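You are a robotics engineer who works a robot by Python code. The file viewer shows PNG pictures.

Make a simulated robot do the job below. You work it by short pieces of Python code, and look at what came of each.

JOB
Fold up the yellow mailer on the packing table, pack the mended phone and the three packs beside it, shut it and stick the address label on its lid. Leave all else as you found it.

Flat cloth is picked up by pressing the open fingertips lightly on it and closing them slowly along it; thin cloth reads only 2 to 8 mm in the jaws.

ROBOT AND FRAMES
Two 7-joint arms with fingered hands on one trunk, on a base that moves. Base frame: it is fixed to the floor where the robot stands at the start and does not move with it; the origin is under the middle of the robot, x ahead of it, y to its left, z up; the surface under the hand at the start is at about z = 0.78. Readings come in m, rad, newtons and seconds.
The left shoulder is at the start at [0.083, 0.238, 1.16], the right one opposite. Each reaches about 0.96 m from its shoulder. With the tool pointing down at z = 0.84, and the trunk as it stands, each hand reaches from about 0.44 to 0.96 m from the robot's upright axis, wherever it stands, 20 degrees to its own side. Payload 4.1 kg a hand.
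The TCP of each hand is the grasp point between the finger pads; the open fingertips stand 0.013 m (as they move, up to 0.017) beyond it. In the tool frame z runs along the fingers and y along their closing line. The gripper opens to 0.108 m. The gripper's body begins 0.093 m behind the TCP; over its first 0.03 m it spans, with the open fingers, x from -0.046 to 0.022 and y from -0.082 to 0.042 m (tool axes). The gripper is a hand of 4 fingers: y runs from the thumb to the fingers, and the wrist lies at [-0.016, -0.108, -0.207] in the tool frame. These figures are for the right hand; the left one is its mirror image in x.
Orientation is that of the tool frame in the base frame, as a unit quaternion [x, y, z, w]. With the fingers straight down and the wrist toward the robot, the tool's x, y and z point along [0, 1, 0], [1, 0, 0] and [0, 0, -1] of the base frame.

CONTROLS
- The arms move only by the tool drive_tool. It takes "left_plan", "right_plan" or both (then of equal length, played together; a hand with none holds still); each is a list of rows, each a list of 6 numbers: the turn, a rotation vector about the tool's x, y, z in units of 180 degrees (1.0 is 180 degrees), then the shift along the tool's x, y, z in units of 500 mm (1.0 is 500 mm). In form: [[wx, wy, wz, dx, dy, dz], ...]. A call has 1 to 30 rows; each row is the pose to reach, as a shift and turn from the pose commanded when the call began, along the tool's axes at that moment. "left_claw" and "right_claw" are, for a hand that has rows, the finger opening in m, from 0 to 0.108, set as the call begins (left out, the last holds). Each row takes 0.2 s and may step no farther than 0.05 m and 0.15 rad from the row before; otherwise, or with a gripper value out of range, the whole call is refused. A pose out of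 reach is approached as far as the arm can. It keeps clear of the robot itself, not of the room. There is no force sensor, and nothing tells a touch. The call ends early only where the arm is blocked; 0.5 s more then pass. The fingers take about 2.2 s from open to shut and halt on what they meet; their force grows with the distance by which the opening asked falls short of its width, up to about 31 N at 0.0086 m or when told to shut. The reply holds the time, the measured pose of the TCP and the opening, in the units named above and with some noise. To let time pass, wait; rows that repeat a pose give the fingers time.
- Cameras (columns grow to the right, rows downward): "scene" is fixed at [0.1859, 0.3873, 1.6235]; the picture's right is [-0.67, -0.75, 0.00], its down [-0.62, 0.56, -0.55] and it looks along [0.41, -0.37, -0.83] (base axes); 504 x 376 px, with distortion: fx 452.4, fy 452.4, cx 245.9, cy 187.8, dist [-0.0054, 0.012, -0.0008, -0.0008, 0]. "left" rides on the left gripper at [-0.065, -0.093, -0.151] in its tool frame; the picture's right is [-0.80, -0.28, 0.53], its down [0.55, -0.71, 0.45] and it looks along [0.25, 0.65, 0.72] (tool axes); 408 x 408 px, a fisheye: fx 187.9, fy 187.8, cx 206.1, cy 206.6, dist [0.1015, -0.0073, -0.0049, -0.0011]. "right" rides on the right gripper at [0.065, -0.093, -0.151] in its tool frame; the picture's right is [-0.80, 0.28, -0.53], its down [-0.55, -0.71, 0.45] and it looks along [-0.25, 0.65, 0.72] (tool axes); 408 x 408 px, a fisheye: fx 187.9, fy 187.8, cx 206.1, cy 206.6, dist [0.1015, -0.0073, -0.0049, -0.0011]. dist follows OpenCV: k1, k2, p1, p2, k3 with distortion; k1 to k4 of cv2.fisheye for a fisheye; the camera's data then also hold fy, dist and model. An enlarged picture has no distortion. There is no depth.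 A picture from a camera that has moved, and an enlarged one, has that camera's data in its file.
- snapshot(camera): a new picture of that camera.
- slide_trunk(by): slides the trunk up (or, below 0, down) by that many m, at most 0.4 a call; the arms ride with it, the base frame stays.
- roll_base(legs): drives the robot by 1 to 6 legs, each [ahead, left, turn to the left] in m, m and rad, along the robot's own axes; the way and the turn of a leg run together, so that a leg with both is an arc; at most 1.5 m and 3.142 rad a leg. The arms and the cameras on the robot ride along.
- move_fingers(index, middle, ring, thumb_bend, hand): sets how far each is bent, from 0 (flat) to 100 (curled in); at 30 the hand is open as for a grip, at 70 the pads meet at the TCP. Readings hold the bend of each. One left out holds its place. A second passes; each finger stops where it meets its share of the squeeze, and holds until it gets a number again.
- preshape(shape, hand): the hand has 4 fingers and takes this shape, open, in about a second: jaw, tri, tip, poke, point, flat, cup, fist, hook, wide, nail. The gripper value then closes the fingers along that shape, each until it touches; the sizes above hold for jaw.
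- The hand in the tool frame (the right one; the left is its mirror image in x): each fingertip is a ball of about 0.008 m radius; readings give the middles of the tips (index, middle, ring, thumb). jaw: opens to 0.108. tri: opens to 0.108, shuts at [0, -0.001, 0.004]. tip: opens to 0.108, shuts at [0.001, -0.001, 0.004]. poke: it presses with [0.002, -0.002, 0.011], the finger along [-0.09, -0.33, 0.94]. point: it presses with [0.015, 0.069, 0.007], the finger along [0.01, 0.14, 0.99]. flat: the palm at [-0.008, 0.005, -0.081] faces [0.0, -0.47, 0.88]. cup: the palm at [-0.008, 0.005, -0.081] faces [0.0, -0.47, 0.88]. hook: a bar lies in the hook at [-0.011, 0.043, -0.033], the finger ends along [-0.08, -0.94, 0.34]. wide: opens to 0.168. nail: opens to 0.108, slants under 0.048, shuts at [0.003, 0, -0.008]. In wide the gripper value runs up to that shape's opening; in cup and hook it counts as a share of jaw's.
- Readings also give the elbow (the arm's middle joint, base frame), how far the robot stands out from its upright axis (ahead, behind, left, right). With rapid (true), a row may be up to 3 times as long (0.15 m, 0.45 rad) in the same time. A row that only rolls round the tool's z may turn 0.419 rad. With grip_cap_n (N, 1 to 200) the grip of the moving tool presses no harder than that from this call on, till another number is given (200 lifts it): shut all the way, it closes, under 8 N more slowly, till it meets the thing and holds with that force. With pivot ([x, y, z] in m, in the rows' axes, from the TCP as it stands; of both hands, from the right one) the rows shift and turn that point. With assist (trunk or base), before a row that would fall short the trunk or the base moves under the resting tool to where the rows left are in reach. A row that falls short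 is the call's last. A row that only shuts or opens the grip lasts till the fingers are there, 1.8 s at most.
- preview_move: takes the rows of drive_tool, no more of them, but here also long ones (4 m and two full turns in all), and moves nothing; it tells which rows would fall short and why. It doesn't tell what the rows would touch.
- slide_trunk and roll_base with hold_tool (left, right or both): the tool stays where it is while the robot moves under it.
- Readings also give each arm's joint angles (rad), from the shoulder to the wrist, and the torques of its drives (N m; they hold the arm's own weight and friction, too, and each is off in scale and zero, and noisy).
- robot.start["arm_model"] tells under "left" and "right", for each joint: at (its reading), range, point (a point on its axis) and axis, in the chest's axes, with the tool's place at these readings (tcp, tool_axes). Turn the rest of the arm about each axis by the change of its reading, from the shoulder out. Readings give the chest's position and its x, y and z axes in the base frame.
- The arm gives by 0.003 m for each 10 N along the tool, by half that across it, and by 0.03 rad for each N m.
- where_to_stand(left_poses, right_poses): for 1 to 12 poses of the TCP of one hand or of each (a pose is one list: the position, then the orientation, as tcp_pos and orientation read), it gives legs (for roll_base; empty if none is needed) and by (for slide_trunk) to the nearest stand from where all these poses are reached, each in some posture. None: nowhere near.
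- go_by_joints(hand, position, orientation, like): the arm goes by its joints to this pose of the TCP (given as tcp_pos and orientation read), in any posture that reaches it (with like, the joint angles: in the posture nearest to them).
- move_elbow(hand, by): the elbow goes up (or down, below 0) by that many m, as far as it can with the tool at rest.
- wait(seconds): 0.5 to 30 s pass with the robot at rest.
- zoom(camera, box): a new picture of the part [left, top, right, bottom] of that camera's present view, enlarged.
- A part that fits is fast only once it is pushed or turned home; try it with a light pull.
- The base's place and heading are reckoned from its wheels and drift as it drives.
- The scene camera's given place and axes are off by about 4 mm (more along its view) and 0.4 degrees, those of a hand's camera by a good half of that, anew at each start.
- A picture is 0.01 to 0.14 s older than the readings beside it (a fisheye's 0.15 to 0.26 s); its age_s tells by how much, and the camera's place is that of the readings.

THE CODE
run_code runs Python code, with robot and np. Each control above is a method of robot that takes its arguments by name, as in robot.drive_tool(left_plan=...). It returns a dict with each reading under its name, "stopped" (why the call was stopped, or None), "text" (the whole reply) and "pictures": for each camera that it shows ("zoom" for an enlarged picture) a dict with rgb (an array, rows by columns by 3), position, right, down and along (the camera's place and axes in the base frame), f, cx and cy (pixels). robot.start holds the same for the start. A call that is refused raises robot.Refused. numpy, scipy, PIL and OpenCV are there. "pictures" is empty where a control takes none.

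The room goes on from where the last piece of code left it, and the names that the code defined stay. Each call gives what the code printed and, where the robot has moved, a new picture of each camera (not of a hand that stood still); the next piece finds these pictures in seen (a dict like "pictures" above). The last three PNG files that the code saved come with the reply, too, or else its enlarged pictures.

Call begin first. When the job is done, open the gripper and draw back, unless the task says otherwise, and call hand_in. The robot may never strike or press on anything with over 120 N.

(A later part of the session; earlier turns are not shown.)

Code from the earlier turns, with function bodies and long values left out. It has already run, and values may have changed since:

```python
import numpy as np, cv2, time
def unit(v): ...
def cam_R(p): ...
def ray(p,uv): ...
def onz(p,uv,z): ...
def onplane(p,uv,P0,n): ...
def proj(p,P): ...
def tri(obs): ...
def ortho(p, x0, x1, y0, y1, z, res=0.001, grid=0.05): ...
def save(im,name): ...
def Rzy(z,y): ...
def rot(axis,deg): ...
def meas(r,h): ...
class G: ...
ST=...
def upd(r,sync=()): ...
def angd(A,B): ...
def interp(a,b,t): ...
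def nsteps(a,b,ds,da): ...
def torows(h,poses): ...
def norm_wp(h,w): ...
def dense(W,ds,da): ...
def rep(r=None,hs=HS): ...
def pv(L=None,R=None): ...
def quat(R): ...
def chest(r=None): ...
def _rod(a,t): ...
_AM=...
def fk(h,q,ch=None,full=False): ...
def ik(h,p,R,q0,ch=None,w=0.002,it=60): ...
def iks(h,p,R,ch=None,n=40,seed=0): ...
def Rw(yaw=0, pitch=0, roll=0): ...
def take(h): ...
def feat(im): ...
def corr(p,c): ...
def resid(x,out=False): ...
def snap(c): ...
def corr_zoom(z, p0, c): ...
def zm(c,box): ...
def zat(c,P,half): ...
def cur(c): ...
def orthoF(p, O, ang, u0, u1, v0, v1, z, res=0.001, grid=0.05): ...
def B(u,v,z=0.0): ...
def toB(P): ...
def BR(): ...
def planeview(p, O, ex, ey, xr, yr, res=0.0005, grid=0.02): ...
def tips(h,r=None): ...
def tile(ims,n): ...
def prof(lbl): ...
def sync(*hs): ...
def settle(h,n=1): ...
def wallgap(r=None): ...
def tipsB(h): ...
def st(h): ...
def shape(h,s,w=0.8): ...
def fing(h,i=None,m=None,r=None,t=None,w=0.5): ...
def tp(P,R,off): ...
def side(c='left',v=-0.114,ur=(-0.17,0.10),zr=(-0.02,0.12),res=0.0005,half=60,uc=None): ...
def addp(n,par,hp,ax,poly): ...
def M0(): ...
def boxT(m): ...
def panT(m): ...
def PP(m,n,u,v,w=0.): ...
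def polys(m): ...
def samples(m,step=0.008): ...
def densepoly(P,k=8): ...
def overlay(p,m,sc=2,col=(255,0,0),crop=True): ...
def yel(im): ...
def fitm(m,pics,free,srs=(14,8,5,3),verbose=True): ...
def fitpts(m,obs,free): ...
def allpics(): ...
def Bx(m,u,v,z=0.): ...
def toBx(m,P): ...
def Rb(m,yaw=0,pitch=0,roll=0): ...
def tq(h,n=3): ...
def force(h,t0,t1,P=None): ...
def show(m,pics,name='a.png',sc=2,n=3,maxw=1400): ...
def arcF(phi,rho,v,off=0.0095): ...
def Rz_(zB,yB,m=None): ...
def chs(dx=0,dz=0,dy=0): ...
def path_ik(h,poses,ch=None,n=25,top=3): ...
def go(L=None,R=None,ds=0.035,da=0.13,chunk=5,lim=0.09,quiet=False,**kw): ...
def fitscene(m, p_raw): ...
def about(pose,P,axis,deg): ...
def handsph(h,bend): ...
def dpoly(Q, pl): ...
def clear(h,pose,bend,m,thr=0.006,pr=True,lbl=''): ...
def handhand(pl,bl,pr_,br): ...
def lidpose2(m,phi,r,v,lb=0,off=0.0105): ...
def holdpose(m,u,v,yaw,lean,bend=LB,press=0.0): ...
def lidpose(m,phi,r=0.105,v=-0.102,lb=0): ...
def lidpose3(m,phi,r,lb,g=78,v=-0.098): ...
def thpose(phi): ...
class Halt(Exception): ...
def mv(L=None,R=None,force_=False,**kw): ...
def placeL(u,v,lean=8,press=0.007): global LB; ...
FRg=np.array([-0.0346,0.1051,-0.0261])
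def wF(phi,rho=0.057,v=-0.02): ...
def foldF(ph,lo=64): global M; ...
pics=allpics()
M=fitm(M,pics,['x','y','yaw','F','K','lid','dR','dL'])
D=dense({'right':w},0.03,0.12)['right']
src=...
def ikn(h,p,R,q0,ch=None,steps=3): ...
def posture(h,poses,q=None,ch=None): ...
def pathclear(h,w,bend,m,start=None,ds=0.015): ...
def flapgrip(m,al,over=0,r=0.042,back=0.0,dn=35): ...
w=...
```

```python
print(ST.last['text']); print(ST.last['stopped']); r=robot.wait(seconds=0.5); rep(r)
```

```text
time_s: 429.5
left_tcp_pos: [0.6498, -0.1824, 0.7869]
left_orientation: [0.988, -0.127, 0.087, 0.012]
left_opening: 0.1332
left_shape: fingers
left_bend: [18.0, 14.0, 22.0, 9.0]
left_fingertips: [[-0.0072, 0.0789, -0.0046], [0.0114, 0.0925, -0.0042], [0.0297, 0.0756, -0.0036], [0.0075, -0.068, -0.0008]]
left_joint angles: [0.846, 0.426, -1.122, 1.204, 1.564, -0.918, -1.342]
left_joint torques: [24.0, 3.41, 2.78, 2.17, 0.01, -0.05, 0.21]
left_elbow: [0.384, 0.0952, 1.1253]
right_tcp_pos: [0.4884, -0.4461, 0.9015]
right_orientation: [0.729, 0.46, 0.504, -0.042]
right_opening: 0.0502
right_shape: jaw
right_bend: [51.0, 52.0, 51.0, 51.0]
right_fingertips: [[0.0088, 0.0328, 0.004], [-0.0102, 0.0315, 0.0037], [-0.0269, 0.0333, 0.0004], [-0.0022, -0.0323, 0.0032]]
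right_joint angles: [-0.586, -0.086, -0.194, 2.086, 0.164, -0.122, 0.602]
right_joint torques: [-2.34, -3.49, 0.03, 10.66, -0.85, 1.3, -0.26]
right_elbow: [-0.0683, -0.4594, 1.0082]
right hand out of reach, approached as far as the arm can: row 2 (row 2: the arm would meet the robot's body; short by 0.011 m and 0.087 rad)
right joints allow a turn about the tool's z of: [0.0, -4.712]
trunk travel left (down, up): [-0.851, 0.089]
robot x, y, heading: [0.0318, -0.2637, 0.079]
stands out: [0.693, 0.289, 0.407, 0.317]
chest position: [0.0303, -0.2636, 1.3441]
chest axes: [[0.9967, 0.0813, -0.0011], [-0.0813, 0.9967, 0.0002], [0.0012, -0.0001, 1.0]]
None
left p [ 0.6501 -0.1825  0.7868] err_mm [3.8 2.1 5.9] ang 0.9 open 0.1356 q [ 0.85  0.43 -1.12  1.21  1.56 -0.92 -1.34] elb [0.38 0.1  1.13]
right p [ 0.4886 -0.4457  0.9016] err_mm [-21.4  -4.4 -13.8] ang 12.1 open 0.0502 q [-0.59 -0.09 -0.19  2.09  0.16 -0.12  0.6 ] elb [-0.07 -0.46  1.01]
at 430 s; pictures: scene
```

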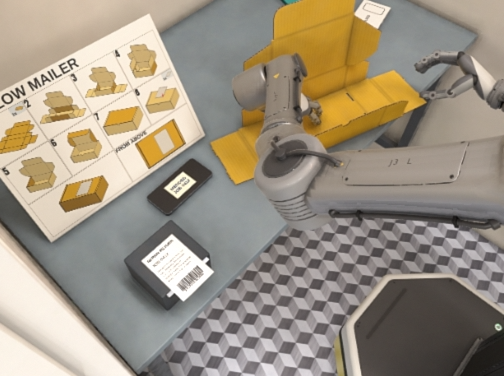

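```python
src=r'''
def _mv0(L=None,R=None,lc=None,rc=None,ds=0.03,da=0.12,hold=0,quiet=False,**kw):
    W={h:norm_wp(h,w) for h,w in (('left',L),('right',R)) if w is not None}
    if lc is not None and 'left' not in W: W['left']=[ST.cmd['left']]
    if rc is not None and 'right' not in W: W['right']=[ST.cmd['right']]
    D=dense(W,ds,da)
    for h in D: D[h]+=[D[h][-1]]*hold
    n=len(next(iter(D.values()))); i=0; ST.ok=True
    while i<n:
        a={h+'_plan':torows(h,D[h][i:i+30]) for h in D}
        t=robot.preview_move(**a)['text']
        if 'every row is in reach' not in t or 'short' in t: raise Halt('preview: '+t[:700])
        a.update(kw)
        if i==0:
            if lc is not None: a['left_claw']=float(lc)
            if rc is not None: a['right_claw']=float(rc)
        r=robot.drive_tool(**a); ST.last=r
        for h in D: ST.cmd[h]=D[h][min(i+30,n)-1]
        if r['stopped'] or 'short' in r['text'] or 'out of reach' in r['text']:
            print('STOP:',r['stopped'],[l for l in r['text'].split('\n') if 'short' in l or 'reach' in l]); rep(r,list(D))
            for h in D: ST.cmd[h]=meas(r,h)
            ST.ok=False; return r
        i+=30
    if not quiet: rep(r,list(D))
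    return r
def go(L=None,R=None,ds=0.035,da=0.13,chunk=4,lim=0.10,quiet=False,**kw):
    W={h:norm_wp(h,w) for h,w in (('left',L),('right',R)) if w is not None}
    D=dense(W,ds,da); n=len(next(iter(D.values())))
    for i in range(0,n,chunk):
        g=wallgap()
        for h in D:
            if g[h]<lim: upd(robot.move_elbow(hand=h,by=-0.035))
        k=dict(kw) if i==0 else {a:b for a,b in kw.items() if a=='force_'}
        mv(**{h[0].upper():D[h][i:i+chunk] for h in D},ds=0.05,da=0.149,quiet=True,**k)
    if not quiet: rep(None,list(D)); print('wallgap',wallgap())
'''
open('h13.py','w').write(src); exec(src)
sync('right'); upd(robot.move_elbow(hand='right',by=0.025)); rep(None,['right']); print(wallgap())
for dn in (35,45,55):
    w=[flapgrip(M,M['dR'],back=0.06,dn=dn)]+[flapgrip(M,a,over=-8 if a<45 else 0,dn=dn) for a in np.arange(M['dR'],-25,-10)]
    print(dn,posture('right',dense({'right':w},0.03,0.12)['right']),pathclear('right',w[:2],[51]*4,M)); pv(R=w)
```

```text
right p [ 0.4885 -0.4458  0.9016] err_mm [ 0.1 -0.1  0. ] ang 0.0 open 0.0502 q [-0.59 -0.09 -0.19  2.09  0.16 -0.12  0.6 ] elb [-0.07 -0.46  1.01]
{'left': 0.237, 'right': 0.379}
35 {'err': 0.0001, 'mg': 0.07, 'j': 2, 'q4max': 2.08, 'q4min': 1.5, 'wr': 0.33, 'gap': 0.01, 'qend': [0.91, 1.1, -1.67, 1.5, 0.55, 0.41, 1.79]} (23, 'dR:iT')
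right hand would fall short: row 1, 2, 3, 4, 5 (row 1: the arm would meet the robot's body; short by 0.128 m and 0.716 rad; another posture of the arm reaches the last pose; with assist the robot looks for a place from which the rows are in reach)
right fingertips at the last pose, as now bent (base frame): [[0.704, -0.421, 0.951], [0.706, -0.431, 0.936], [0.711, -0.444, 0.924], [0.643, -0.446, 0.942]]
45 {'err': 0.0001, 'mg': 0.08, 'j': 2, 'q4max': 2.09, 'q4min': 1.71, 'wr': 0.33, 'gap': 0.02, 'qend': [0.76, 1.12, -1.17, 1.71, 1.8, -0.3, 0.37]} (23, 'dR:iT')
every row is in reach
right fingertips at the last pose, as now bent (base frame): [[0.704, -0.42, 0.95], [0.707, -0.433, 0.936], [0.712, -0.447, 0.927], [0.643, -0.447, 0.942]]
55 {'err': 0.0001, 'mg': 0.1, 'j': 2, 'q4max': 2.11, 'q4min': 1.78, 'wr': 0.33, 'gap': 0.06, 'qend': [0.42, 0.87, -0.6, 1.78, 1.16, -0.77, 0.59]} (23, 'dR:iT')
every row is in reach
right fingertips at the last pose, as now bent (base frame): [[0.704, -0.42, 0.948], [0.707, -0.435, 0.937], [0.713, -0.45, 0.931], [0.643, -0.448, 0.942]]
at 431 s; pictures: scene, left
```

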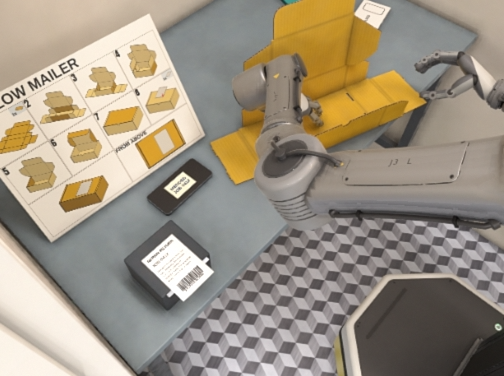

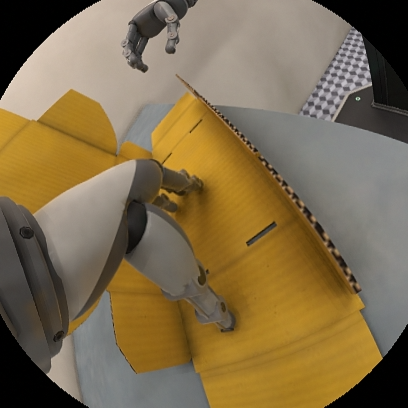

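```python
w0=flapgrip(M,M['dR'],back=0.06,dn=55)
D=dense({'right':[w0]},0.025,0.09)['right']; print(len(D))
for i in range(0,len(D),2):
    mv(R=D[i:i+2],force_=True,quiet=True); print(np.round(ST.last['right_joint angles'],2),wallgap())
    if wallgap()['right']<0.1: break
settle('right')
pics=allpics(); M=fitm(M,pics,['x','y','yaw','K','lid','dR']); show(M,pics)
```

```text
10
[-0.51  0.05 -0.29  1.98 -1.02 -0.33  1.93] {'left': 0.237, 'right': 0.33}
[-0.38  0.13 -0.44  2.07 -0.89 -0.77  1.89] {'left': 0.237, 'right': 0.291}
[-0.22  0.14 -0.52  2.12 -0.81 -1.15  1.86] {'left': 0.237, 'right': 0.289}
[-0.04  0.13 -0.56  2.11 -0.74 -1.49  1.87] {'left': 0.235, 'right': 0.294}
[ 0.13  0.07 -0.52  2.06 -0.7  -1.75  1.85] {'left': 0.234, 'right': 0.319}
{'x': -10.0, 'y': -13.8, 'yaw': -19.6, 'K': 83.0, 'lid': 1.7, 'dR': 51.7} n 458 med 0.77
at 437 s; pictures: scene, right, left, a.png
```

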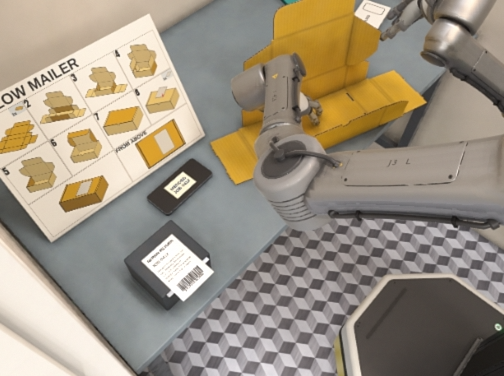

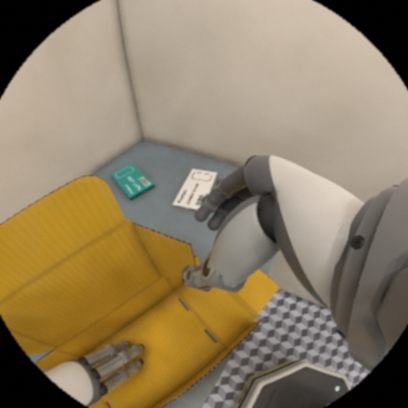

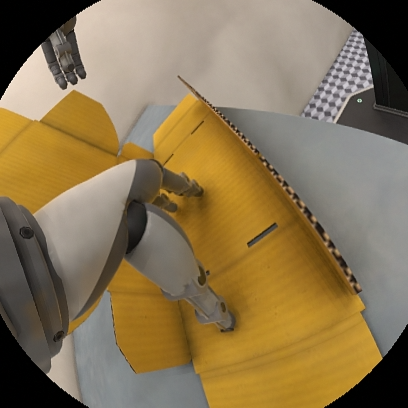

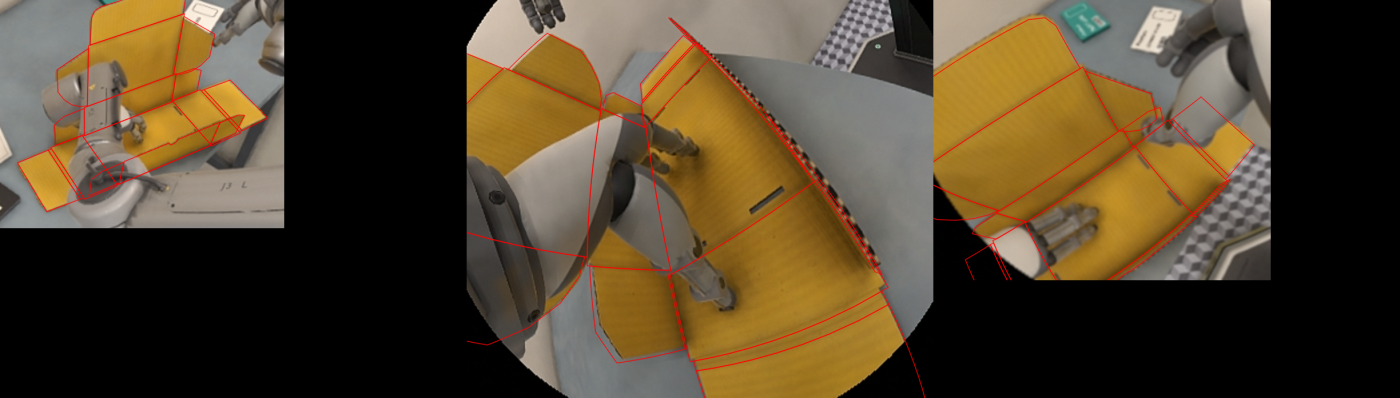

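```python
mv(R=flapgrip(M,M['dR'],dn=55),ds=0.015,quiet=True); mv(rc=0.0,hold=2,quiet=True); st('right')
w=[flapgrip(M,a,over=-12*min(1,(M['dR']-a)/20),dn=55) for a in np.arange(M['dR']-6,-24,-6)]
go(R=w,ds=0.015,da=0.1,chunk=5)
pics=allpics(); m1=fitm(dict(M,dR=-20),pics,['x','y','yaw','K','lid','dR'])
mv(R=flapgrip(M,-8,dn=55),da=0.08,quiet=True); mv(rc=0.06,hold=2,quiet=True); mv(R=flapgrip(M,-8,dn=55,back=0.07),ds=0.02,quiet=True)
pics=allpics(); M=fitm(dict(M,dR=-5),pics,['x','y','yaw','F','K','lid','dR']); show(M,pics)
```

```text
right tcpB [  -2.3 -158.5  171.2] err [ 0.2 -0.7  1.6] ang 0.2 tips [[8.1, -158.2, 173.7], [-8.4, -162.9, 160.9], [-23.6, -166.1, 155.4], [-3.6, -148.4, 169.2]] bend [70.0, 71.0, 72.0, 69.0] op 0.0
WALLGAP {'left': 0.236, 'right': 0.067}
right p [ 0.6775 -0.4358  0.9486] err_mm [1.6 0.5 2.7] ang 0.6 open 0.0 q [ 0.34  0.74 -0.4   1.79  1.13 -0.95  0.48] elb [ 0.29 -0.72  1.08]
wallgap {'left': 0.236, 'right': 0.086}
{'x': -9.4, 'y': -14.9, 'yaw': -19.6, 'K': 87.2, 'lid': -1.3, 'dR': -23.4} n 586 med 0.66
{'x': -8.8, 'y': -15.2, 'yaw': -19.7, 'F': 87.5, 'K': 84.1, 'lid': -0.2, 'dR': -0.3} n 578 med 0.76
at 456 s; pictures: scene, right, a.png
```

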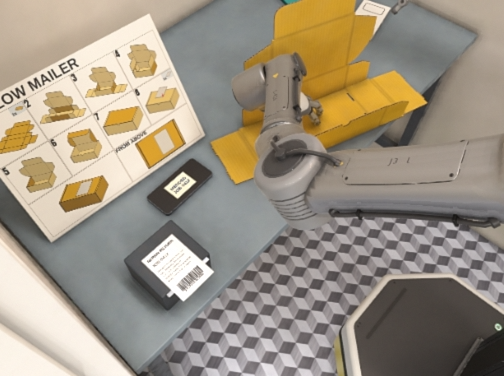

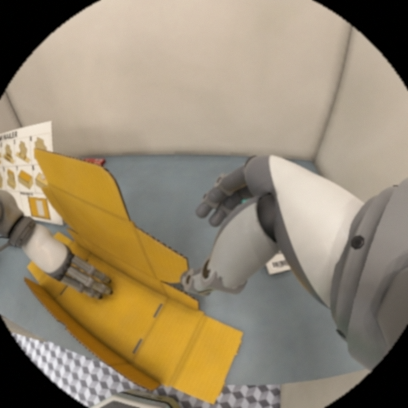

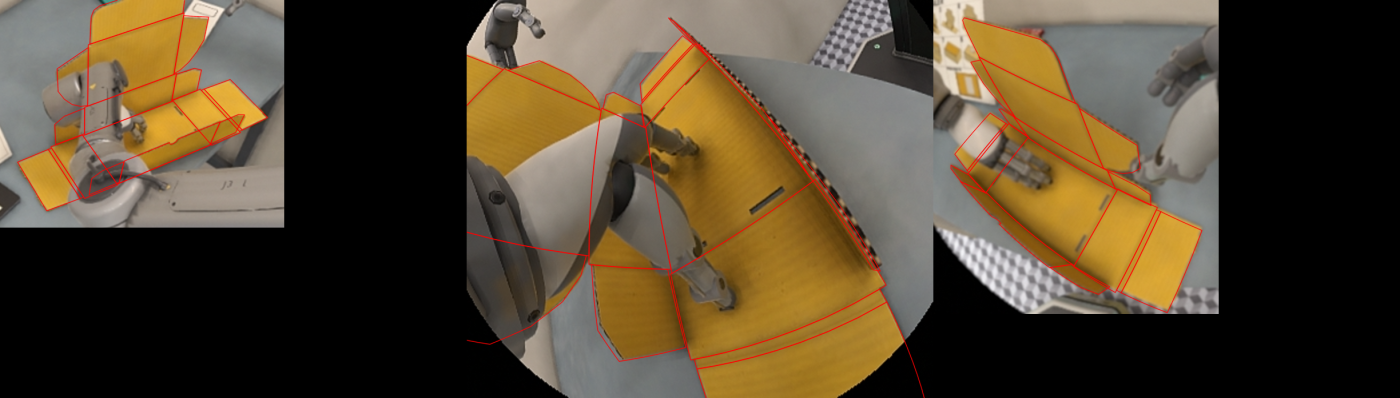

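```python
p,R=ST.cmd['left']; mv(L=(p+[0,0,0.016],R),quiet=True)
r=upd(robot.roll_base(legs=[[0,0.06,0]],hold_tool='both')); print(r['stopped'],r['robot x, y, heading']); sync('left','right'); rep(); print(wallgap())
pics=allpics(); M=fitm(M,pics[1:],['x','y','yaw','F','K','lid','dR']); fitscene(M,robot.snapshot(camera='scene')['pictures']['scene'])
placeL(0.008,0.085,lean=10)
shape('right','point',1.0); print(ST.last['right_fingertips'])
PT=np.array(ST.last['right_fingertips'][0]); PB=[28,98,100,99]
def earpose(m,name,al,r=0.052,zz=0.040,yaw=None,pitch=32,off=0.0095):
    s=1 if name[-1]=='L' else -1; fr=name[1]=='F'; mm=dict(m); mm[name]=al
    P=PP(mm,name,(-0.073-zz) if fr else (0.073+zz),s*(0.114+r),-off)
    if yaw is None: yaw=np.interp(al,[0,90,135],[55,80,90]) if fr else np.interp(al,[0,60,135],[105,95,85])
    return tp(P,Rb(m,-s*yaw,pitch),PT*[-s if False else 1,1,1])
for nm in ('eFR','eKR'):
    for al in (-8,0,20,45,70,90,110,130):
        mm=dict(M,eFR=88 if nm=='eKR' else 0); mm[nm]=max(al,0); clear('right',earpose(M,nm,al),PB,mm,thr=0.006,lbl='%s %d'%(nm,al))
    print(posture('right',dense({'right':[earpose(M,nm,a) for a in range(0,131,10)]},0.03,0.12)['right']))
```

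```text
None [0.0243, -0.2052, 0.082]
left p [ 0.6495 -0.1847  0.7987] err_mm [0. 0. 0.] ang 0.0 open 0.1216 q [ 0.88  0.33 -1.13  1.18  1.52 -0.91 -1.26] elb [0.39 0.12 1.12]
right p [ 0.6646 -0.4793  1.0047] err_mm [0. 0. 0.] ang 0.0 open 0.059 q [ 0.15  0.79 -0.17  2.01  0.83 -1.04  0.9 ] elb [ 0.22 -0.7   1.08]
{'left': 0.217, 'right': 0.117}
{'x': -8.9, 'y': -17.3, 'yaw': -19.5, 'F': 86.7, 'K': 85.4, 'lid': -1.9, 'dR': -0.2} n 374 med 0.69
{'x': -9.5, 'y': -13.6, 'yaw': -19.4} n 215 med 0.39
[ 0.0037 -0.0021  0.0066 -0.0025 -0.0115 -0.0015]
left tcpB [30.  60.7  4.8] err [ 1.2 -1.6  3.9] ang 0.4 tips [[-6.4, -9.8, 7.6], [8.8, -29.9, 12.2], [31.6, -20.0, 14.6], [62.6, 127.1, 8.8]] bend [18.0, 14.0, 22.0, 0.0] op 0.1376
F [ 0.6  4.5 12.2] {'left': 0.228, 'right': 0.121}
[[0.0153, 0.0675, -0.0007], [-0.0105, -0.008, -0.0605], [-0.0266, -0.0109, -0.0685], [0.0118, 0.035, -0.0288]]
eFR -8 {'eFR:iT': 3}
eFR 0 {'eFR:iM': 1, 'eFR:iT': -4}
eFR 20 {'eFR:iM': 5, 'eFR:iT': -3}
eFR 45 {'eFR:iT': -1}
eFR 70 {'eFR:iT': 1}
eFR 90 {'eFR:iT': 2}
eFR 110 {'eFR:iT': 4}
eFR 130 {'eFR:iT': 5}
{'err': 0.0, 'mg': 0.46, 'j': 4, 'q4max': 2.05, 'q4min': 1.33, 'wr': 0.49, 'gap': 0.06, 'qend': [0.59, 0.98, -1.6, 1.33, 0.4, 0.71, 0.42]}
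eKR -8 {}
eKR 0 {}
eKR 20 {}
eKR 45 {'eKR:iT': 5}
eKR 70 {'eKR:iT': 3}
eKR 90 {'eKR:iT': 1}
eKR 110 {'eKR:iT': -1}
eKR 130 {'eKR:iT': -3, 'dR:rP': 5}
{'err': 0.0528, 'mg': 0.03, 'j': 5, 'q4max': 1.94, 'q4min': 0.06, 'wr': 0.66, 'gap': 0.1, 'qend': [0.79, 0.47, -1.05, 0.06, 2.83, -1.45, -2.18]}
at 469 s; pictures: scene, right, left
```

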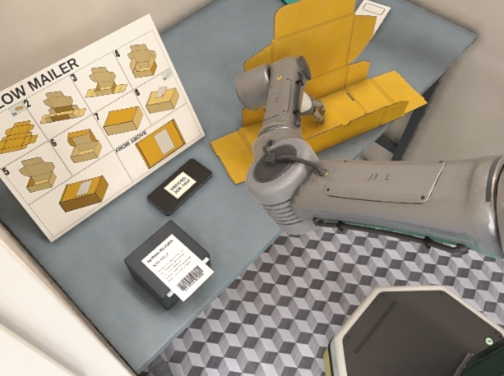

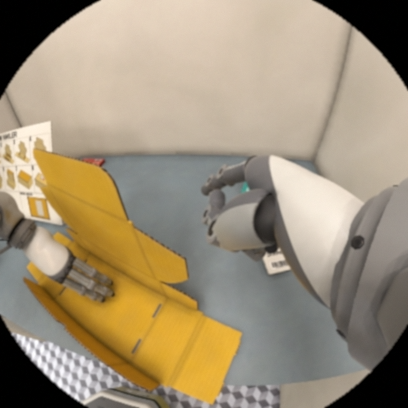

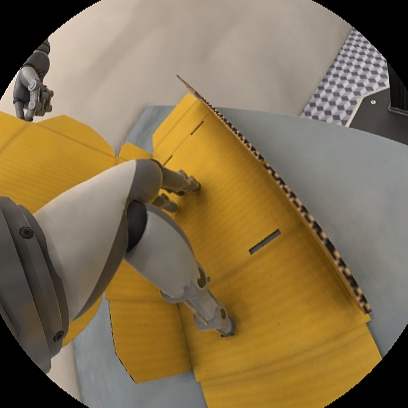

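```python
PB=[28,98,100,99]
def earpose(m,name,al,r=0.052,zz=0.042,yaw=None,pitch=15,off=0.0095):
    s=1 if name[-1]=='L' else -1; fr=name[1]=='F'; mm=dict(m); mm[name]=al
    P=PP(mm,name,(-0.073-zz) if fr else (0.073+zz),s*(0.114+r),-off)
    if yaw is None: yaw=np.interp(al,[0,90,135],[55,75,85]) if fr else np.interp(al,[0,60,135],[92,82,72])
    return tp(P,Rb(m,-s*yaw,pitch),PT*[-s,1,1])
for pit in (5,15):
  for dz in (0,-0.05,-0.1):
    w=[earpose(M,'eKR',a,pitch=pit) for a in range(-10,131,10)]; w2=[earpose(M,'eFR',a,pitch=pit) for a in range(-10,131,10)]
    print(pit,dz,posture('right',dense({'right':w},0.03,0.12)['right'],ch=chs(0,dz)),'\n     ',posture('right',dense({'right':w2},0.03,0.12)['right'],ch=chs(0,dz)))
  for nm in ('eFR','eKR'):
    for al in (-8,0,30,60,90,130):
        mm=dict(M,eKR=88 if nm=='eFR' else 0); mm[nm]=max(al,0); clear('right',earpose(M,nm,al,pitch=pit),PB,mm,thr=0.005,lbl='%s %d'%(nm,al))
```

```text
5 0 {'err': 0.0, 'mg': 0.57, 'j': 4, 'q4max': 1.94, 'q4min': 1.23, 'wr': 0.62, 'gap': 0.09, 'qend': [0.21, 0.77, -0.53, 1.77, 1.07, -0.86, -0.47]} 
      {'err': 0.0, 'mg': 0.42, 'j': 4, 'q4max': 2.09, 'q4min': 1.74, 'wr': 0.48, 'gap': 0.03, 'qend': [0.87, 1.13, -1.81, 1.74, 0.33, 0.05, 0.67]}
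5 -0.05 {'err': 0.0, 'mg': 0.5, 'j': 4, 'q4max': 2.01, 'q4min': 1.37, 'wr': 0.62, 'gap': 0.08, 'qend': [0.21, 0.81, -0.48, 1.89, 1.07, -0.94, -0.39]} 
      {'err': 0.0002, 'mg': 0.23, 'j': 4, 'q4max': 2.28, 'q4min': 1.93, 'wr': 0.48, 'gap': 0.14, 'qend': [0.09, 0.32, 0.0, 1.93, 0.94, -1.54, -0.86]}
5 -0.1 {'err': 0.0002, 'mg': 0.45, 'j': 4, 'q4max': 2.06, 'q4min': 1.48, 'wr': 0.62, 'gap': 0.1, 'qend': [0.19, 0.75, -0.32, 1.98, 1.06, -1.14, -0.38]} 
      {'err': 0.0002, 'mg': 0.11, 'j': 4, 'q4max': 2.4, 'q4min': 2.04, 'wr': 0.48, 'gap': 0.12, 'qend': [0.12, 0.46, -0.06, 2.04, 1.04, -1.52, -0.68]}
eFR -8 {'eFR:iM': 5, 'eFR:iT': 4}
eFR 0 {'eFR:iM': -3, 'eFR:iT': -3}
eFR 30 {'eFR:iM': 2, 'eFR:iT': -1}
eFR 60 {'eFR:iT': 2}
eFR 90 {'eFR:iT': 5}
eFR 130 {}
eKR -8 {}
eKR 0 {'eKR:iM': 4, 'eKR:iT': 5}
eKR 30 {}
eKR 60 {}
eKR 90 {'eKR:iT': 4}
eKR 130 {'eKR:iM': 5, 'eKR:iT': 0, 'dR:palm': 5}
15 0 {'err': 0.0, 'mg': 0.57, 'j': 4, 'q4max': 1.94, 'q4min': 1.05, 'wr': 0.62, 'gap': 0.1, 'qend': [0.14, 0.73, -0.45, 1.71, 1.27, -0.73, -0.73]} 
      {'err': 0.0, 'mg': 0.44, 'j': 4, 'q4max': 2.07, 'q4min': 1.64, 'wr': 0.48, 'gap': 0.05, 'qend': [0.66, 1.11, -1.6, 1.64, 0.29, 0.23, 0.58]}
15 -0.05 {'err': 0.0, 'mg': 0.5, 'j': 4, 'q4max': 2.01, 'q4min': 1.23, 'wr': 0.62, 'gap': 0.09, 'qend': [0.13, 0.77, -0.4, 1.84, 1.23, -0.81, -0.61]} 
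      {'err': 0.0002, 'mg': 0.27, 'j': 4, 'q4max': 2.25, 'q4min': 1.87, 'wr': 0.48, 'gap': 0.14, 'qend': [0.07, 0.22, 0.16, 1.87, 1.05, -1.54, -1.04]}
15 -0.1 {'err': 0.0, 'mg': 0.45, 'j': 4, 'q4max': 2.07, 'q4min': 1.37, 'wr': 0.62, 'gap': 0.11, 'qend': [0.11, 0.69, -0.23, 1.94, 1.17, -1.01, -0.56]} 
      {'err': 0.0001, 'mg': 0.15, 'j': 4, 'q4max': 2.37, 'q4min': 2.0, 'wr': 0.48, 'gap': 0.02, 'qend': [0.97, 1.3, -1.8, 2.0, 0.99, 0.1, 0.06]}
eFR -8 {'eFR:iT': 4}
eFR 0 {'eFR:iM': -1, 'eFR:iT': -4}
eFR 30 {'eFR:iM': 4, 'eFR:iT': -1}
eFR 60 {'eFR:iT': 2}
eFR 90 {'eFR:iT': 4}
eFR 130 {}
eKR -8 {}
eKR 0 {'eKR:iM': 5, 'eKR:iT': 5}
eKR 30 {}
eKR 60 {}
eKR 90 {'eKR:iT': 4}
eKR 130 {'eKR:iT': 0}
at 469 s; pictures: none, as the robot has not moved
```

```python
upd(robot.move_elbow(hand='right',by=-0.04)); print(wallgap())
def bo(m,du,dv,dz): return BR()@rot([0,0,1],m['yaw']+1e-9)@np.array([du,dv,dz])
def sh(pose,d): return (pose[0]+d,pose[1])
e0=earpose(M,'eKR',-12,pitch=10)
w=[sh(e0,bo(M,0,-0.06,0.10)),sh(e0,bo(M,0,-0.05,0.0)),e0]; print(pathclear('right',w,PB,M))
go(R=w); settle('right')
def foldear(h,nm,a0,a1,back=55):
    global M
    K=h[0].upper()
    go(**{K:[earpose(M,nm,a,pitch=10) for a in np.linspace(a0,a1,int((a1-a0)/9)+2)]},ds=0.012,chunk=8,quiet=True)
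    pics=allpics(); m1=fitm(dict(M,**{nm:a1-3}),pics,['x','y','yaw',nm[1],nm])
    mv(**{K:[earpose(M,nm,a,pitch=10) for a in np.linspace(a1,back,8)[1:]]},ds=0.012,quiet=True)
    pics=allpics(); M=fitm(dict(M,**{nm:a1-43}),pics,['x','y','yaw','F','K','lid',nm]); return pics
pics=foldear('right','eKR',-5,126); show(M,pics); print(wallgap())
```

```text
{'left': 0.228, 'right': 0.17}
(15, 'eKR:iM')
right p [ 0.6665 -0.5237  0.8097] err_mm [-0.7 -1.9  0.8] ang 0.3 open 0.0 q [ 0.42  0.66 -0.22  1.18  1.52 -1.28 -1.36] elb [ 0.31 -0.64  1.08]
wallgap {'left': 0.225, 'right': 0.168}
{'x': -11.5, 'y': -13.5, 'yaw': -20.8, 'K': 90.1, 'eKR': 132.2} n 574 med 0.6
{'x': -12.0, 'y': -16.2, 'yaw': -20.6, 'F': 85.9, 'K': 86.5, 'lid': -2.3, 'eKR': 91.6} n 566 med 0.58
{'left': 0.226, 'right': 0.15}
at 483 s; pictures: scene, right, a.png
```

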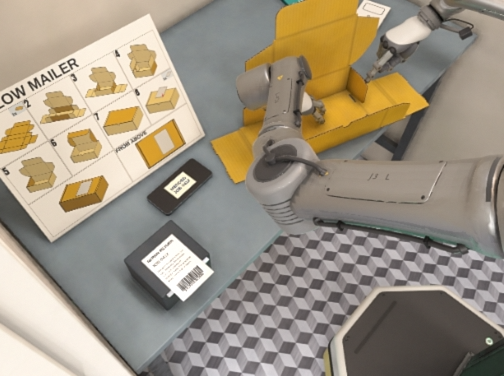

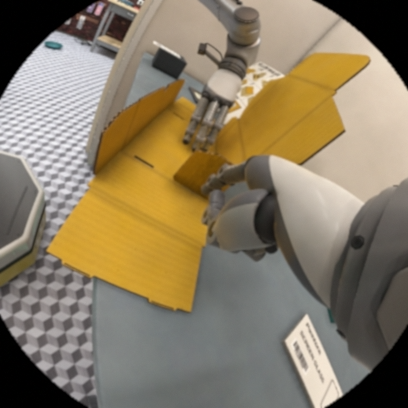

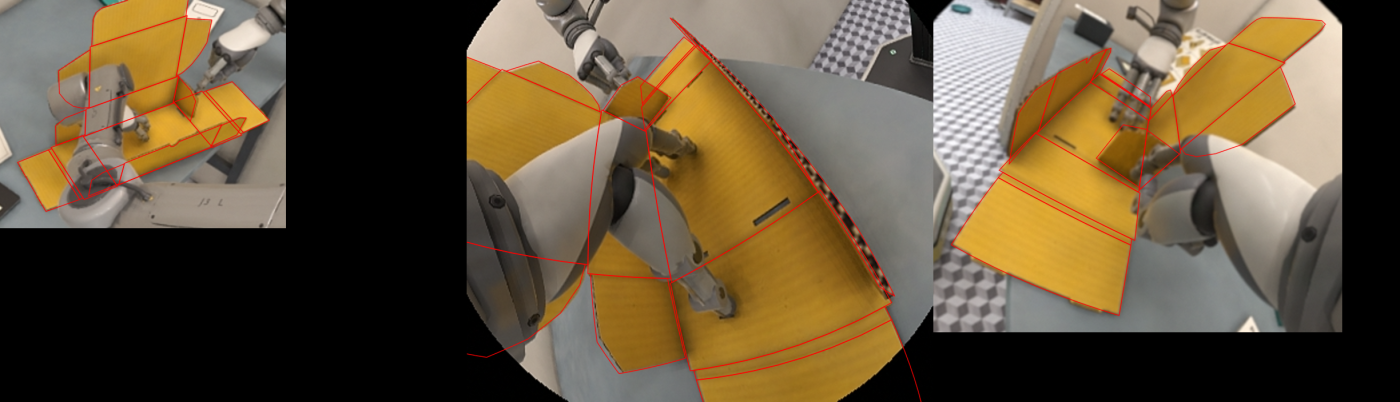

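```python
e0=earpose(M,'eFR',-12,pitch=10); p=ST.cmd['right']
w=[sh(p,bo(M,0,-0.055,0.0)),sh(e0,bo(M,0.01,-0.055,0.0)),e0]; print(pathclear('right',w,PB,M),posture('right',dense({'right':w},0.03,0.12)['right']))
go(R=w); settle('right')
pics=foldear('right','eFR',-5,126); show(M,pics); print(wallgap())
```

```text
(7, 'eFR:iT') {'err': 0.0, 'mg': 0.38, 'j': 4, 'q4max': 2.13, 'q4min': 1.53, 'wr': 0.47, 'gap': 0.13, 'qend': [-0.36, 0.74, -0.43, 2.13, 0.52, -0.62, -0.06]}
right p [ 0.4313 -0.4534  0.8058] err_mm [-2.   2.2 -0.5] ang 0.3 open 0.1036 q [-0.42  0.41 -0.15  2.15  0.69 -0.92 -0.49] elb [-0.01 -0.59  1.02]
wallgap {'left': 0.229, 'right': 0.243}
{'x': -10.3, 'y': -16.8, 'yaw': -19.6, 'F': 87.8, 'eFR': 124.0} n 594 med 0.55
{'x': -10.2, 'y': -16.8, 'yaw': -20.0, 'F': 84.7, 'K': 85.4, 'lid': -0.6, 'eFR': 80.5} n 600 med 0.46
{'left': 0.226, 'right': 0.18}
at 493 s; pictures: scene, right, a.png
```

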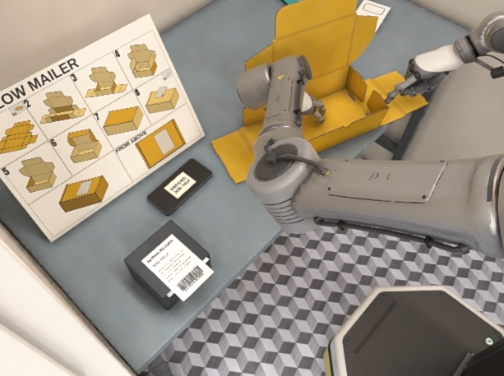

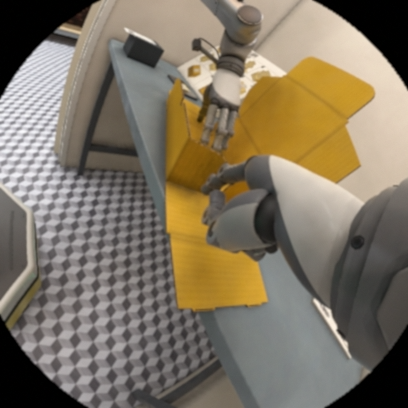

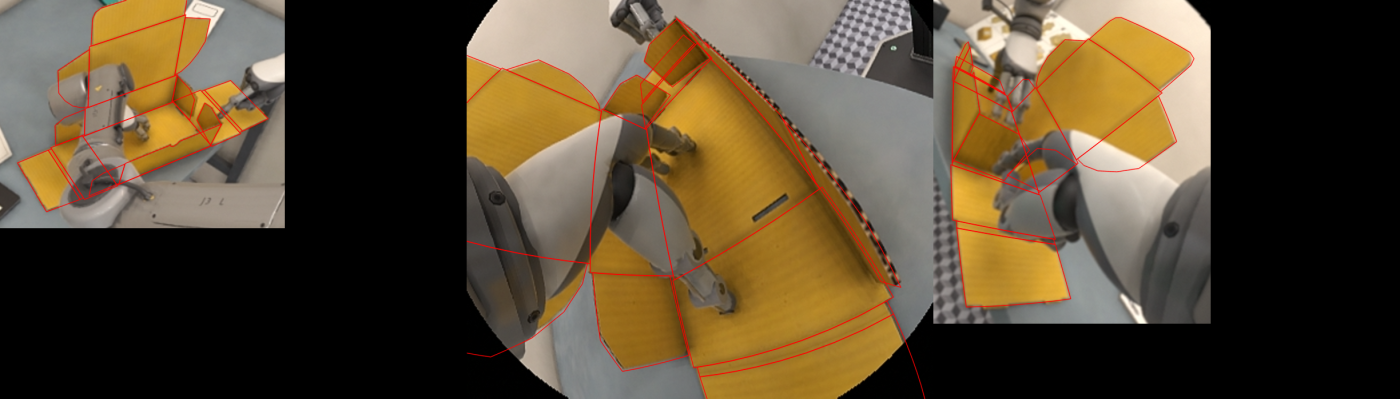

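```python
pics=foldear('right','eFR',70,135); print(wallgap())
z=zat('left',Bx(M,0,-0.11,0.04),45); save(overlay(z,M,crop=False),'a.png')
```

```text
{'x': -9.9, 'y': -17.6, 'yaw': -20.0, 'F': 81.1, 'eFR': 132.3} n 563 med 0.56
{'x': -9.7, 'y': -17.7, 'yaw': -20.1, 'F': 79.9, 'K': 85.8, 'lid': -1.5, 'eFR': 88.8} n 599 med 0.37
{'left': 0.226, 'right': 0.172}
at 498 s; pictures: scene, right, a.png
```

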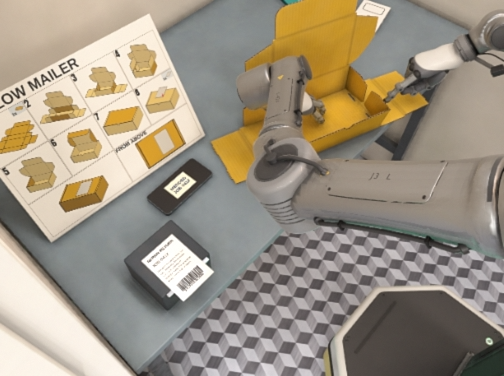

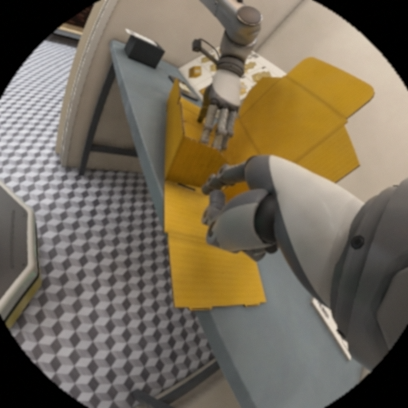

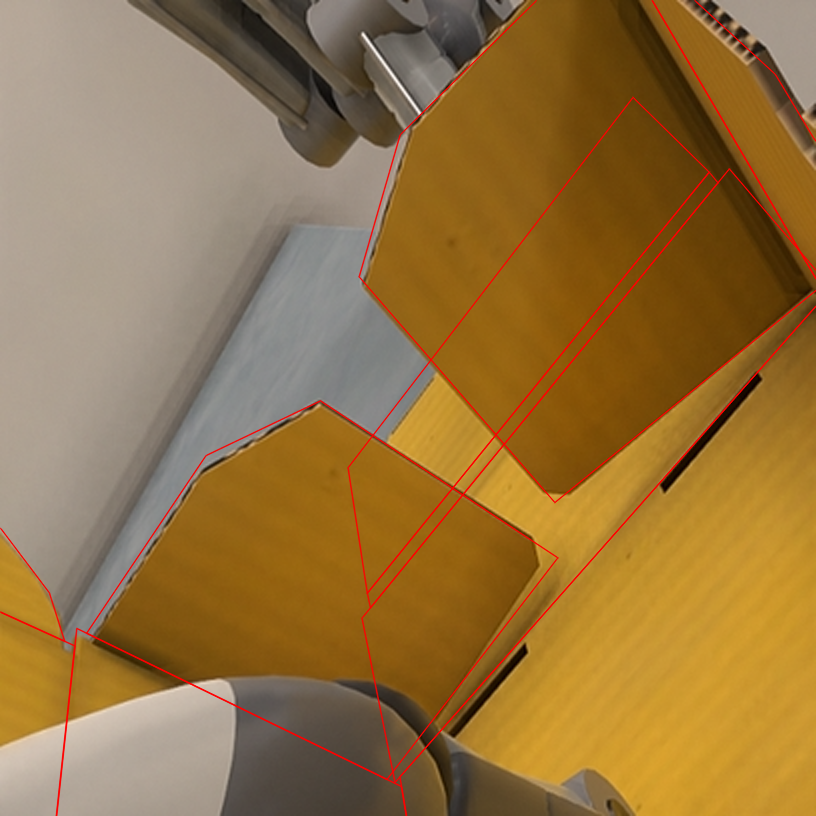

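```python
p=ST.cmd['right']
def frontpush(m,phi,v,h='right',yaw=45,rho=0.055):
    s=1 if h=='left' else -1
    return tp(PP(dict(m,F=phi),'F',-0.073-rho,v,-0.0095),Rb(m,-s*yaw,10),PT*[-s,1,1])
w=[sh(p,bo(M,-0.02,-0.02,0.0)),sh(frontpush(M,65,-0.095),bo(M,-0.005,-0.05,0)),frontpush(M,68,-0.09)]; print(pathclear('right',w,PB,M))
go(R=w,quiet=True); settle('right')
mv(R=[frontpush(M,a,-0.09) for a in (78,86,93)],ds=0.008,quiet=True,hold=1); mv(R=frontpush(M,66,-0.09),ds=0.008,quiet=True)
pics=allpics(); M=fitm(dict(M,F=86),pics,['x','y','yaw','F','K','eFR','eKR'])
def sidepose(m,S,r,I,s,u,side='R',yaw=75,pitch=25,off=0.0095):
    sg=1 if side=='L' else -1; mm=dict(m); mm['S'+side]=S; mm['r'+side]=r; mm['I'+side]=I
    return tp(PP(mm,'I'+side,u,sg*(0.203+s),-off),Rb(m,-sg*yaw,pitch),FRg*[-sg,1,1])
s0=sidepose(M,0,0,0,0.063,-0.053,off=0.017); print(toB(s0[0]+s0[1]@FRg))
w=[sh(ST.cmd['right'],bo(M,-0.03,-0.03,0.0)),sh(s0,bo(M,-0.06,-0.02,0.08)),sh(s0,bo(M,-0.06,-0.02,0)),s0]
w1=[sidepose(M,S,min(15,.39*S),min(15,.39*S),np.interp(S,[0,20,50],[.063,.063,.052]),np.interp(S,[14,30],[-.053,.012]),pitch=np.interp(S,[10,50,90],[25,20,5])) for S in range(0,91,5)]
print(posture('right',dense({'right':w+w1},0.03,0.12)['right'])); pv(R=w+w1[::3])
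for S,x in zip(range(0,91,5),w1):
    if S%15==0: clear('right',x,[0,0,0,100],dict(M,SR=S,rR=min(15,.39*S),IR=min(15,.39*S)),thr=0.004,lbl=str(S))
```

```text
(9, 'F:iT')
{'x': -10.8, 'y': -16.7, 'yaw': -19.9, 'F': 88.5, 'K': 85.4, 'eFR': 89.1, 'eKR': 94.7} n 661 med 0.71
[-0.1507 -0.2489 -0.0182]
{'err': 0.0001, 'mg': 0.32, 'j': 4, 'q4max': 2.19, 'q4min': 1.21, 'wr': 0.38, 'gap': 0.02, 'qend': [0.73, 1.33, -1.64, 2.0, 0.15, -0.13, 0.88]}
every row is in reach
right fingertips at the last pose, as now bent (base frame): [[0.538, -0.375, 0.885], [0.521, -0.457, 0.939], [0.533, -0.468, 0.946], [0.524, -0.407, 0.912]]
0 {'IR:mM': 1, 'IR:mT': 0, 'IR:rM': -2, 'IR:rT': -3}
15 {'IR:mM': -2, 'IR:mT': -7, 'IR:rM': 4, 'IR:rT': -1}
30 {'IR:iM': 1, 'IR:iT': -9, 'IR:mM': -3, 'IR:mT': -8, 'IR:rT': -1}
45 {'IR:iM': 4, 'IR:iT': -8, 'IR:mM': -2, 'IR:mT': -9, 'IR:rT': -1}
60 {'IR:iT': -8, 'IR:mM': -1, 'IR:mT': -9, 'IR:rT': -1}
75 {'IR:iT': -8, 'IR:mM': 0, 'IR:mT': -8, 'IR:rT': -1}
90 {'IR:iT': -9, 'IR:mM': 2, 'IR:mT': -7, 'IR:rT': -1}
at 505 s; pictures: scene, right, left
```

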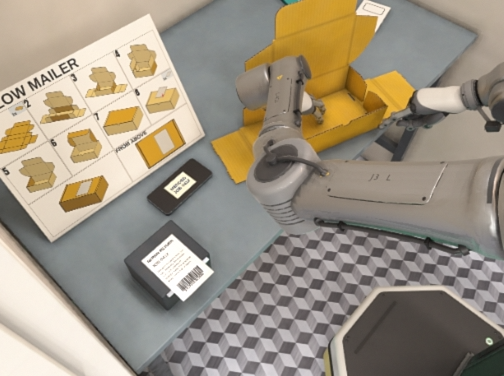

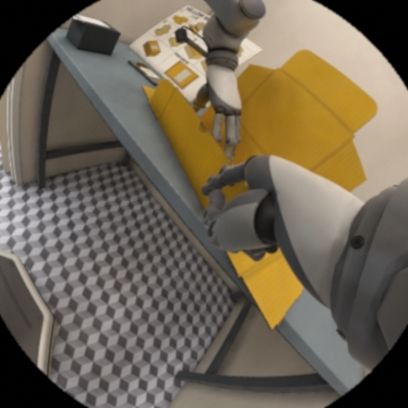

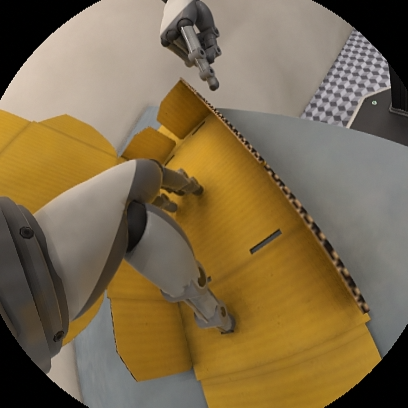

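```python
FT=np.array([[0.0127,0.1047,-0.0266],[-0.0121,0.1141,-0.021],[-0.0346,0.1051,-0.0261]])
def sidepose(m,S,r,I,s,u,side='R',yaw=75,pitch=25,off=0.0095):
    sg=1 if side=='L' else -1; mm=dict(m); mm['S'+side]=S; mm['r'+side]=r; mm['I'+side]=I
    p,R=tp(PP(mm,'I'+side,u,sg*(0.203+s),-off),Rb(m,-sg*yaw,pitch),FRg*[-sg,1,1])
    Rp,t=panT(mm)['I'+side]; Q=(p+(FT*[-sg,1,1])@R.T-t)@Rp
    return (p-Rp[:,2]*max(0,Q[:,2].max()+off),R)
def raiseway(m,Ss,side='R'):
    return [sidepose(m,S,min(15,.39*S),min(15,.39*S),np.interp(S,[0,20,50],[.063,.063,.050]),np.interp(S,[14,32],[-.053,.015]),side=side,yaw=np.interp(S,[15,45],[60,78]),pitch=np.interp(S,[10,50,90],[25,18,0])) for S in Ss]
s0=sidepose(M,0,0,0,0.063,-0.053,yaw=60,off=0.016); print(toB(s0[0]+FT@s0[1].T))
mv(R=sh(ST.cmd['right'],bo(M,-0.035,-0.03,0.0)),quiet=True); shape('right','flat',0.5)
w=[sh(s0,bo(M,-0.06,-0.0,0.07)),sh(s0,bo(M,-0.06,-0.0,0))]; print(pathclear('right',w,[0,0,0,100],M))
go(R=w); settle('right'); mv(R=s0,ds=0.01); st('right')
go(R=raiseway(M,range(0,61,4)),ds=0.012,chunk=6)
pics=allpics(); M=fitm(dict(M,SR=58,rR=14,IR=14),pics,['x','y','yaw','SR','rR','IR'],srs=(20,14,8,5,3)); show(M,pics)
```

```text
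[[-0.1817 -0.2131 -0.0178]
 [-0.1574 -0.2251 -0.0189]
 [-0.1507 -0.2489 -0.018 ]]
(8, 'F:mT')
right p [ 0.3539 -0.5339  0.6941] err_mm [2.2 0.5 0.2] ang 0.1 open 0.0002 q [-0.5   0.61 -0.08  1.66  1.92 -0.65 -1.68] elb [-0.03 -0.65  1.06]
wallgap {'left': 0.229, 'right': 0.181}
right p [ 0.4073 -0.551   0.6938] err_mm [-2.4 -1.1 -0.1] ang 0.3 open 0.0002 q [-0.38  0.64 -0.09  1.57  1.92 -0.67 -1.63] elb [ 0.02 -0.67  1.05]
right tcpB [-239.9 -277.6  -86.2] err [-2.4 -0.9 -0.1] ang 0.3 tips [[-184.4, -214.3, -18.3], [-158.6, -225.1, -19.0], [-152.1, -251.1, -18.8], [-222.1, -244.1, -36.3]] bend [0.0, 0.0, 0.0, 30.0] op 0.0002
right p [ 0.5051 -0.5203  0.8545] err_mm [0.6 0.9 0.1] ang 0.2 open 0.0002 q [-0.16  0.85 -0.12  1.95  1.46 -0.96 -0.92] elb [ 0.11 -0.72  1.09]
wallgap {'left': 0.228, 'right': 0.105}
{'x': -11.4, 'y': -17.4, 'yaw': -19.9, 'SR': 74.6, 'rR': 0.1, 'IR': -0.3} n 671 med 0.85
at 521 s; pictures: scene, right, a.png
```

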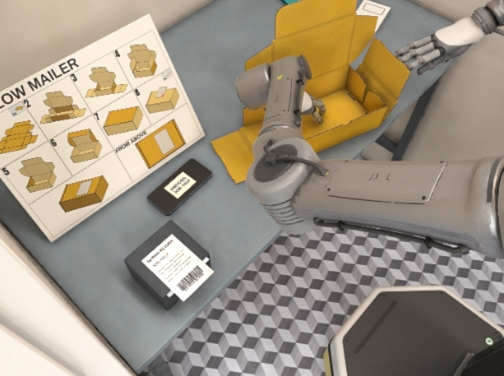

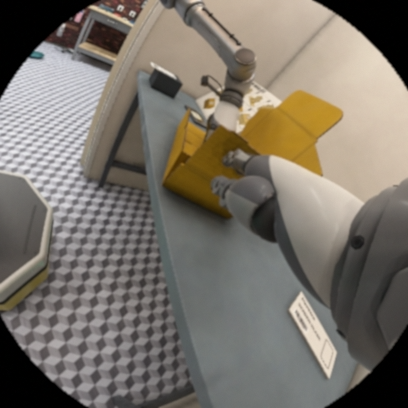

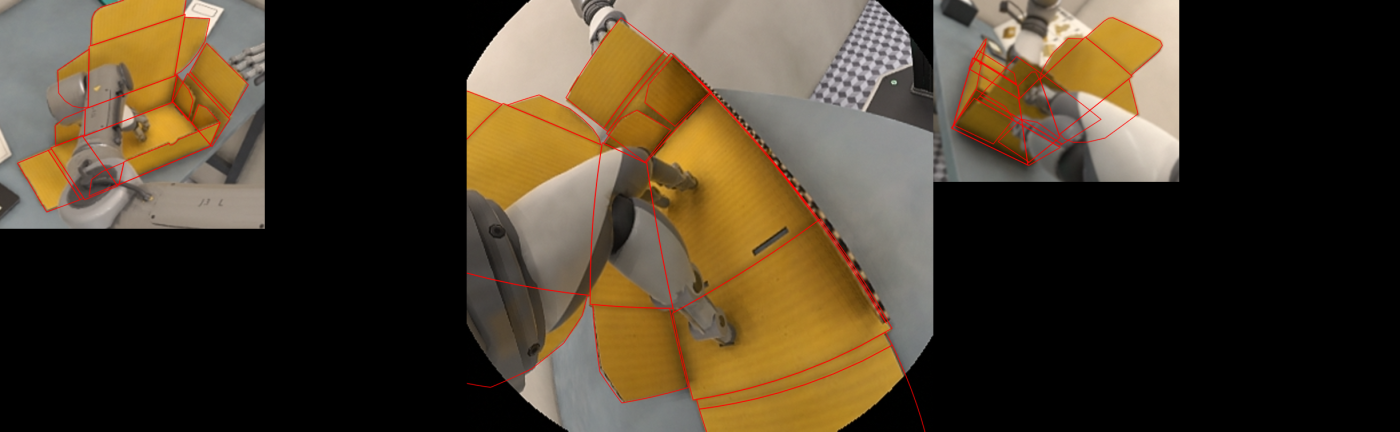

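```python
upd(robot.move_elbow(hand='right',by=-0.02)); print(wallgap())
w=[sidepose(M,S,0,0,0.052,0.012,yaw=80,pitch=p) for S,p in ((78,10),(84,8),(90,5))]+[sidepose(M,90,a/2,a/2,0.052,0.012,yaw=82,pitch=5-a/6) for a in range(10,61,10)]
go(R=w,ds=0.01,chunk=6)
pics=allpics(); M=fitm(dict(M,SR=90,rR=30,IR=30),pics,['x','y','yaw','SR','rR','IR','F','K'],srs=(14,8,5,3)); show(M,pics)
z=zat('left',Bx(M,0,-0.11,0.07),45); save(overlay(z,M,crop=False),'b.png')
```

```text
{'left': 0.228, 'right': 0.123}
right p [ 0.5282 -0.436   0.8893] err_mm [-0.2  0.2 -1.1] ang 0.5 open 0.0002 q [ 0.1   0.73 -0.34  2.1   1.   -1.33 -0.45] elb [ 0.2  -0.68  1.06]
wallgap {'left': 0.226, 'right': 0.14}
{'x': -9.6, 'y': -17.7, 'yaw': -19.7, 'SR': 90.5, 'rR': 32.7, 'IR': 26.2, 'F': 86.5, 'K': 86.1} n 665 med 0.44
at 527 s; pictures: scene, right, a.png, b.png
```

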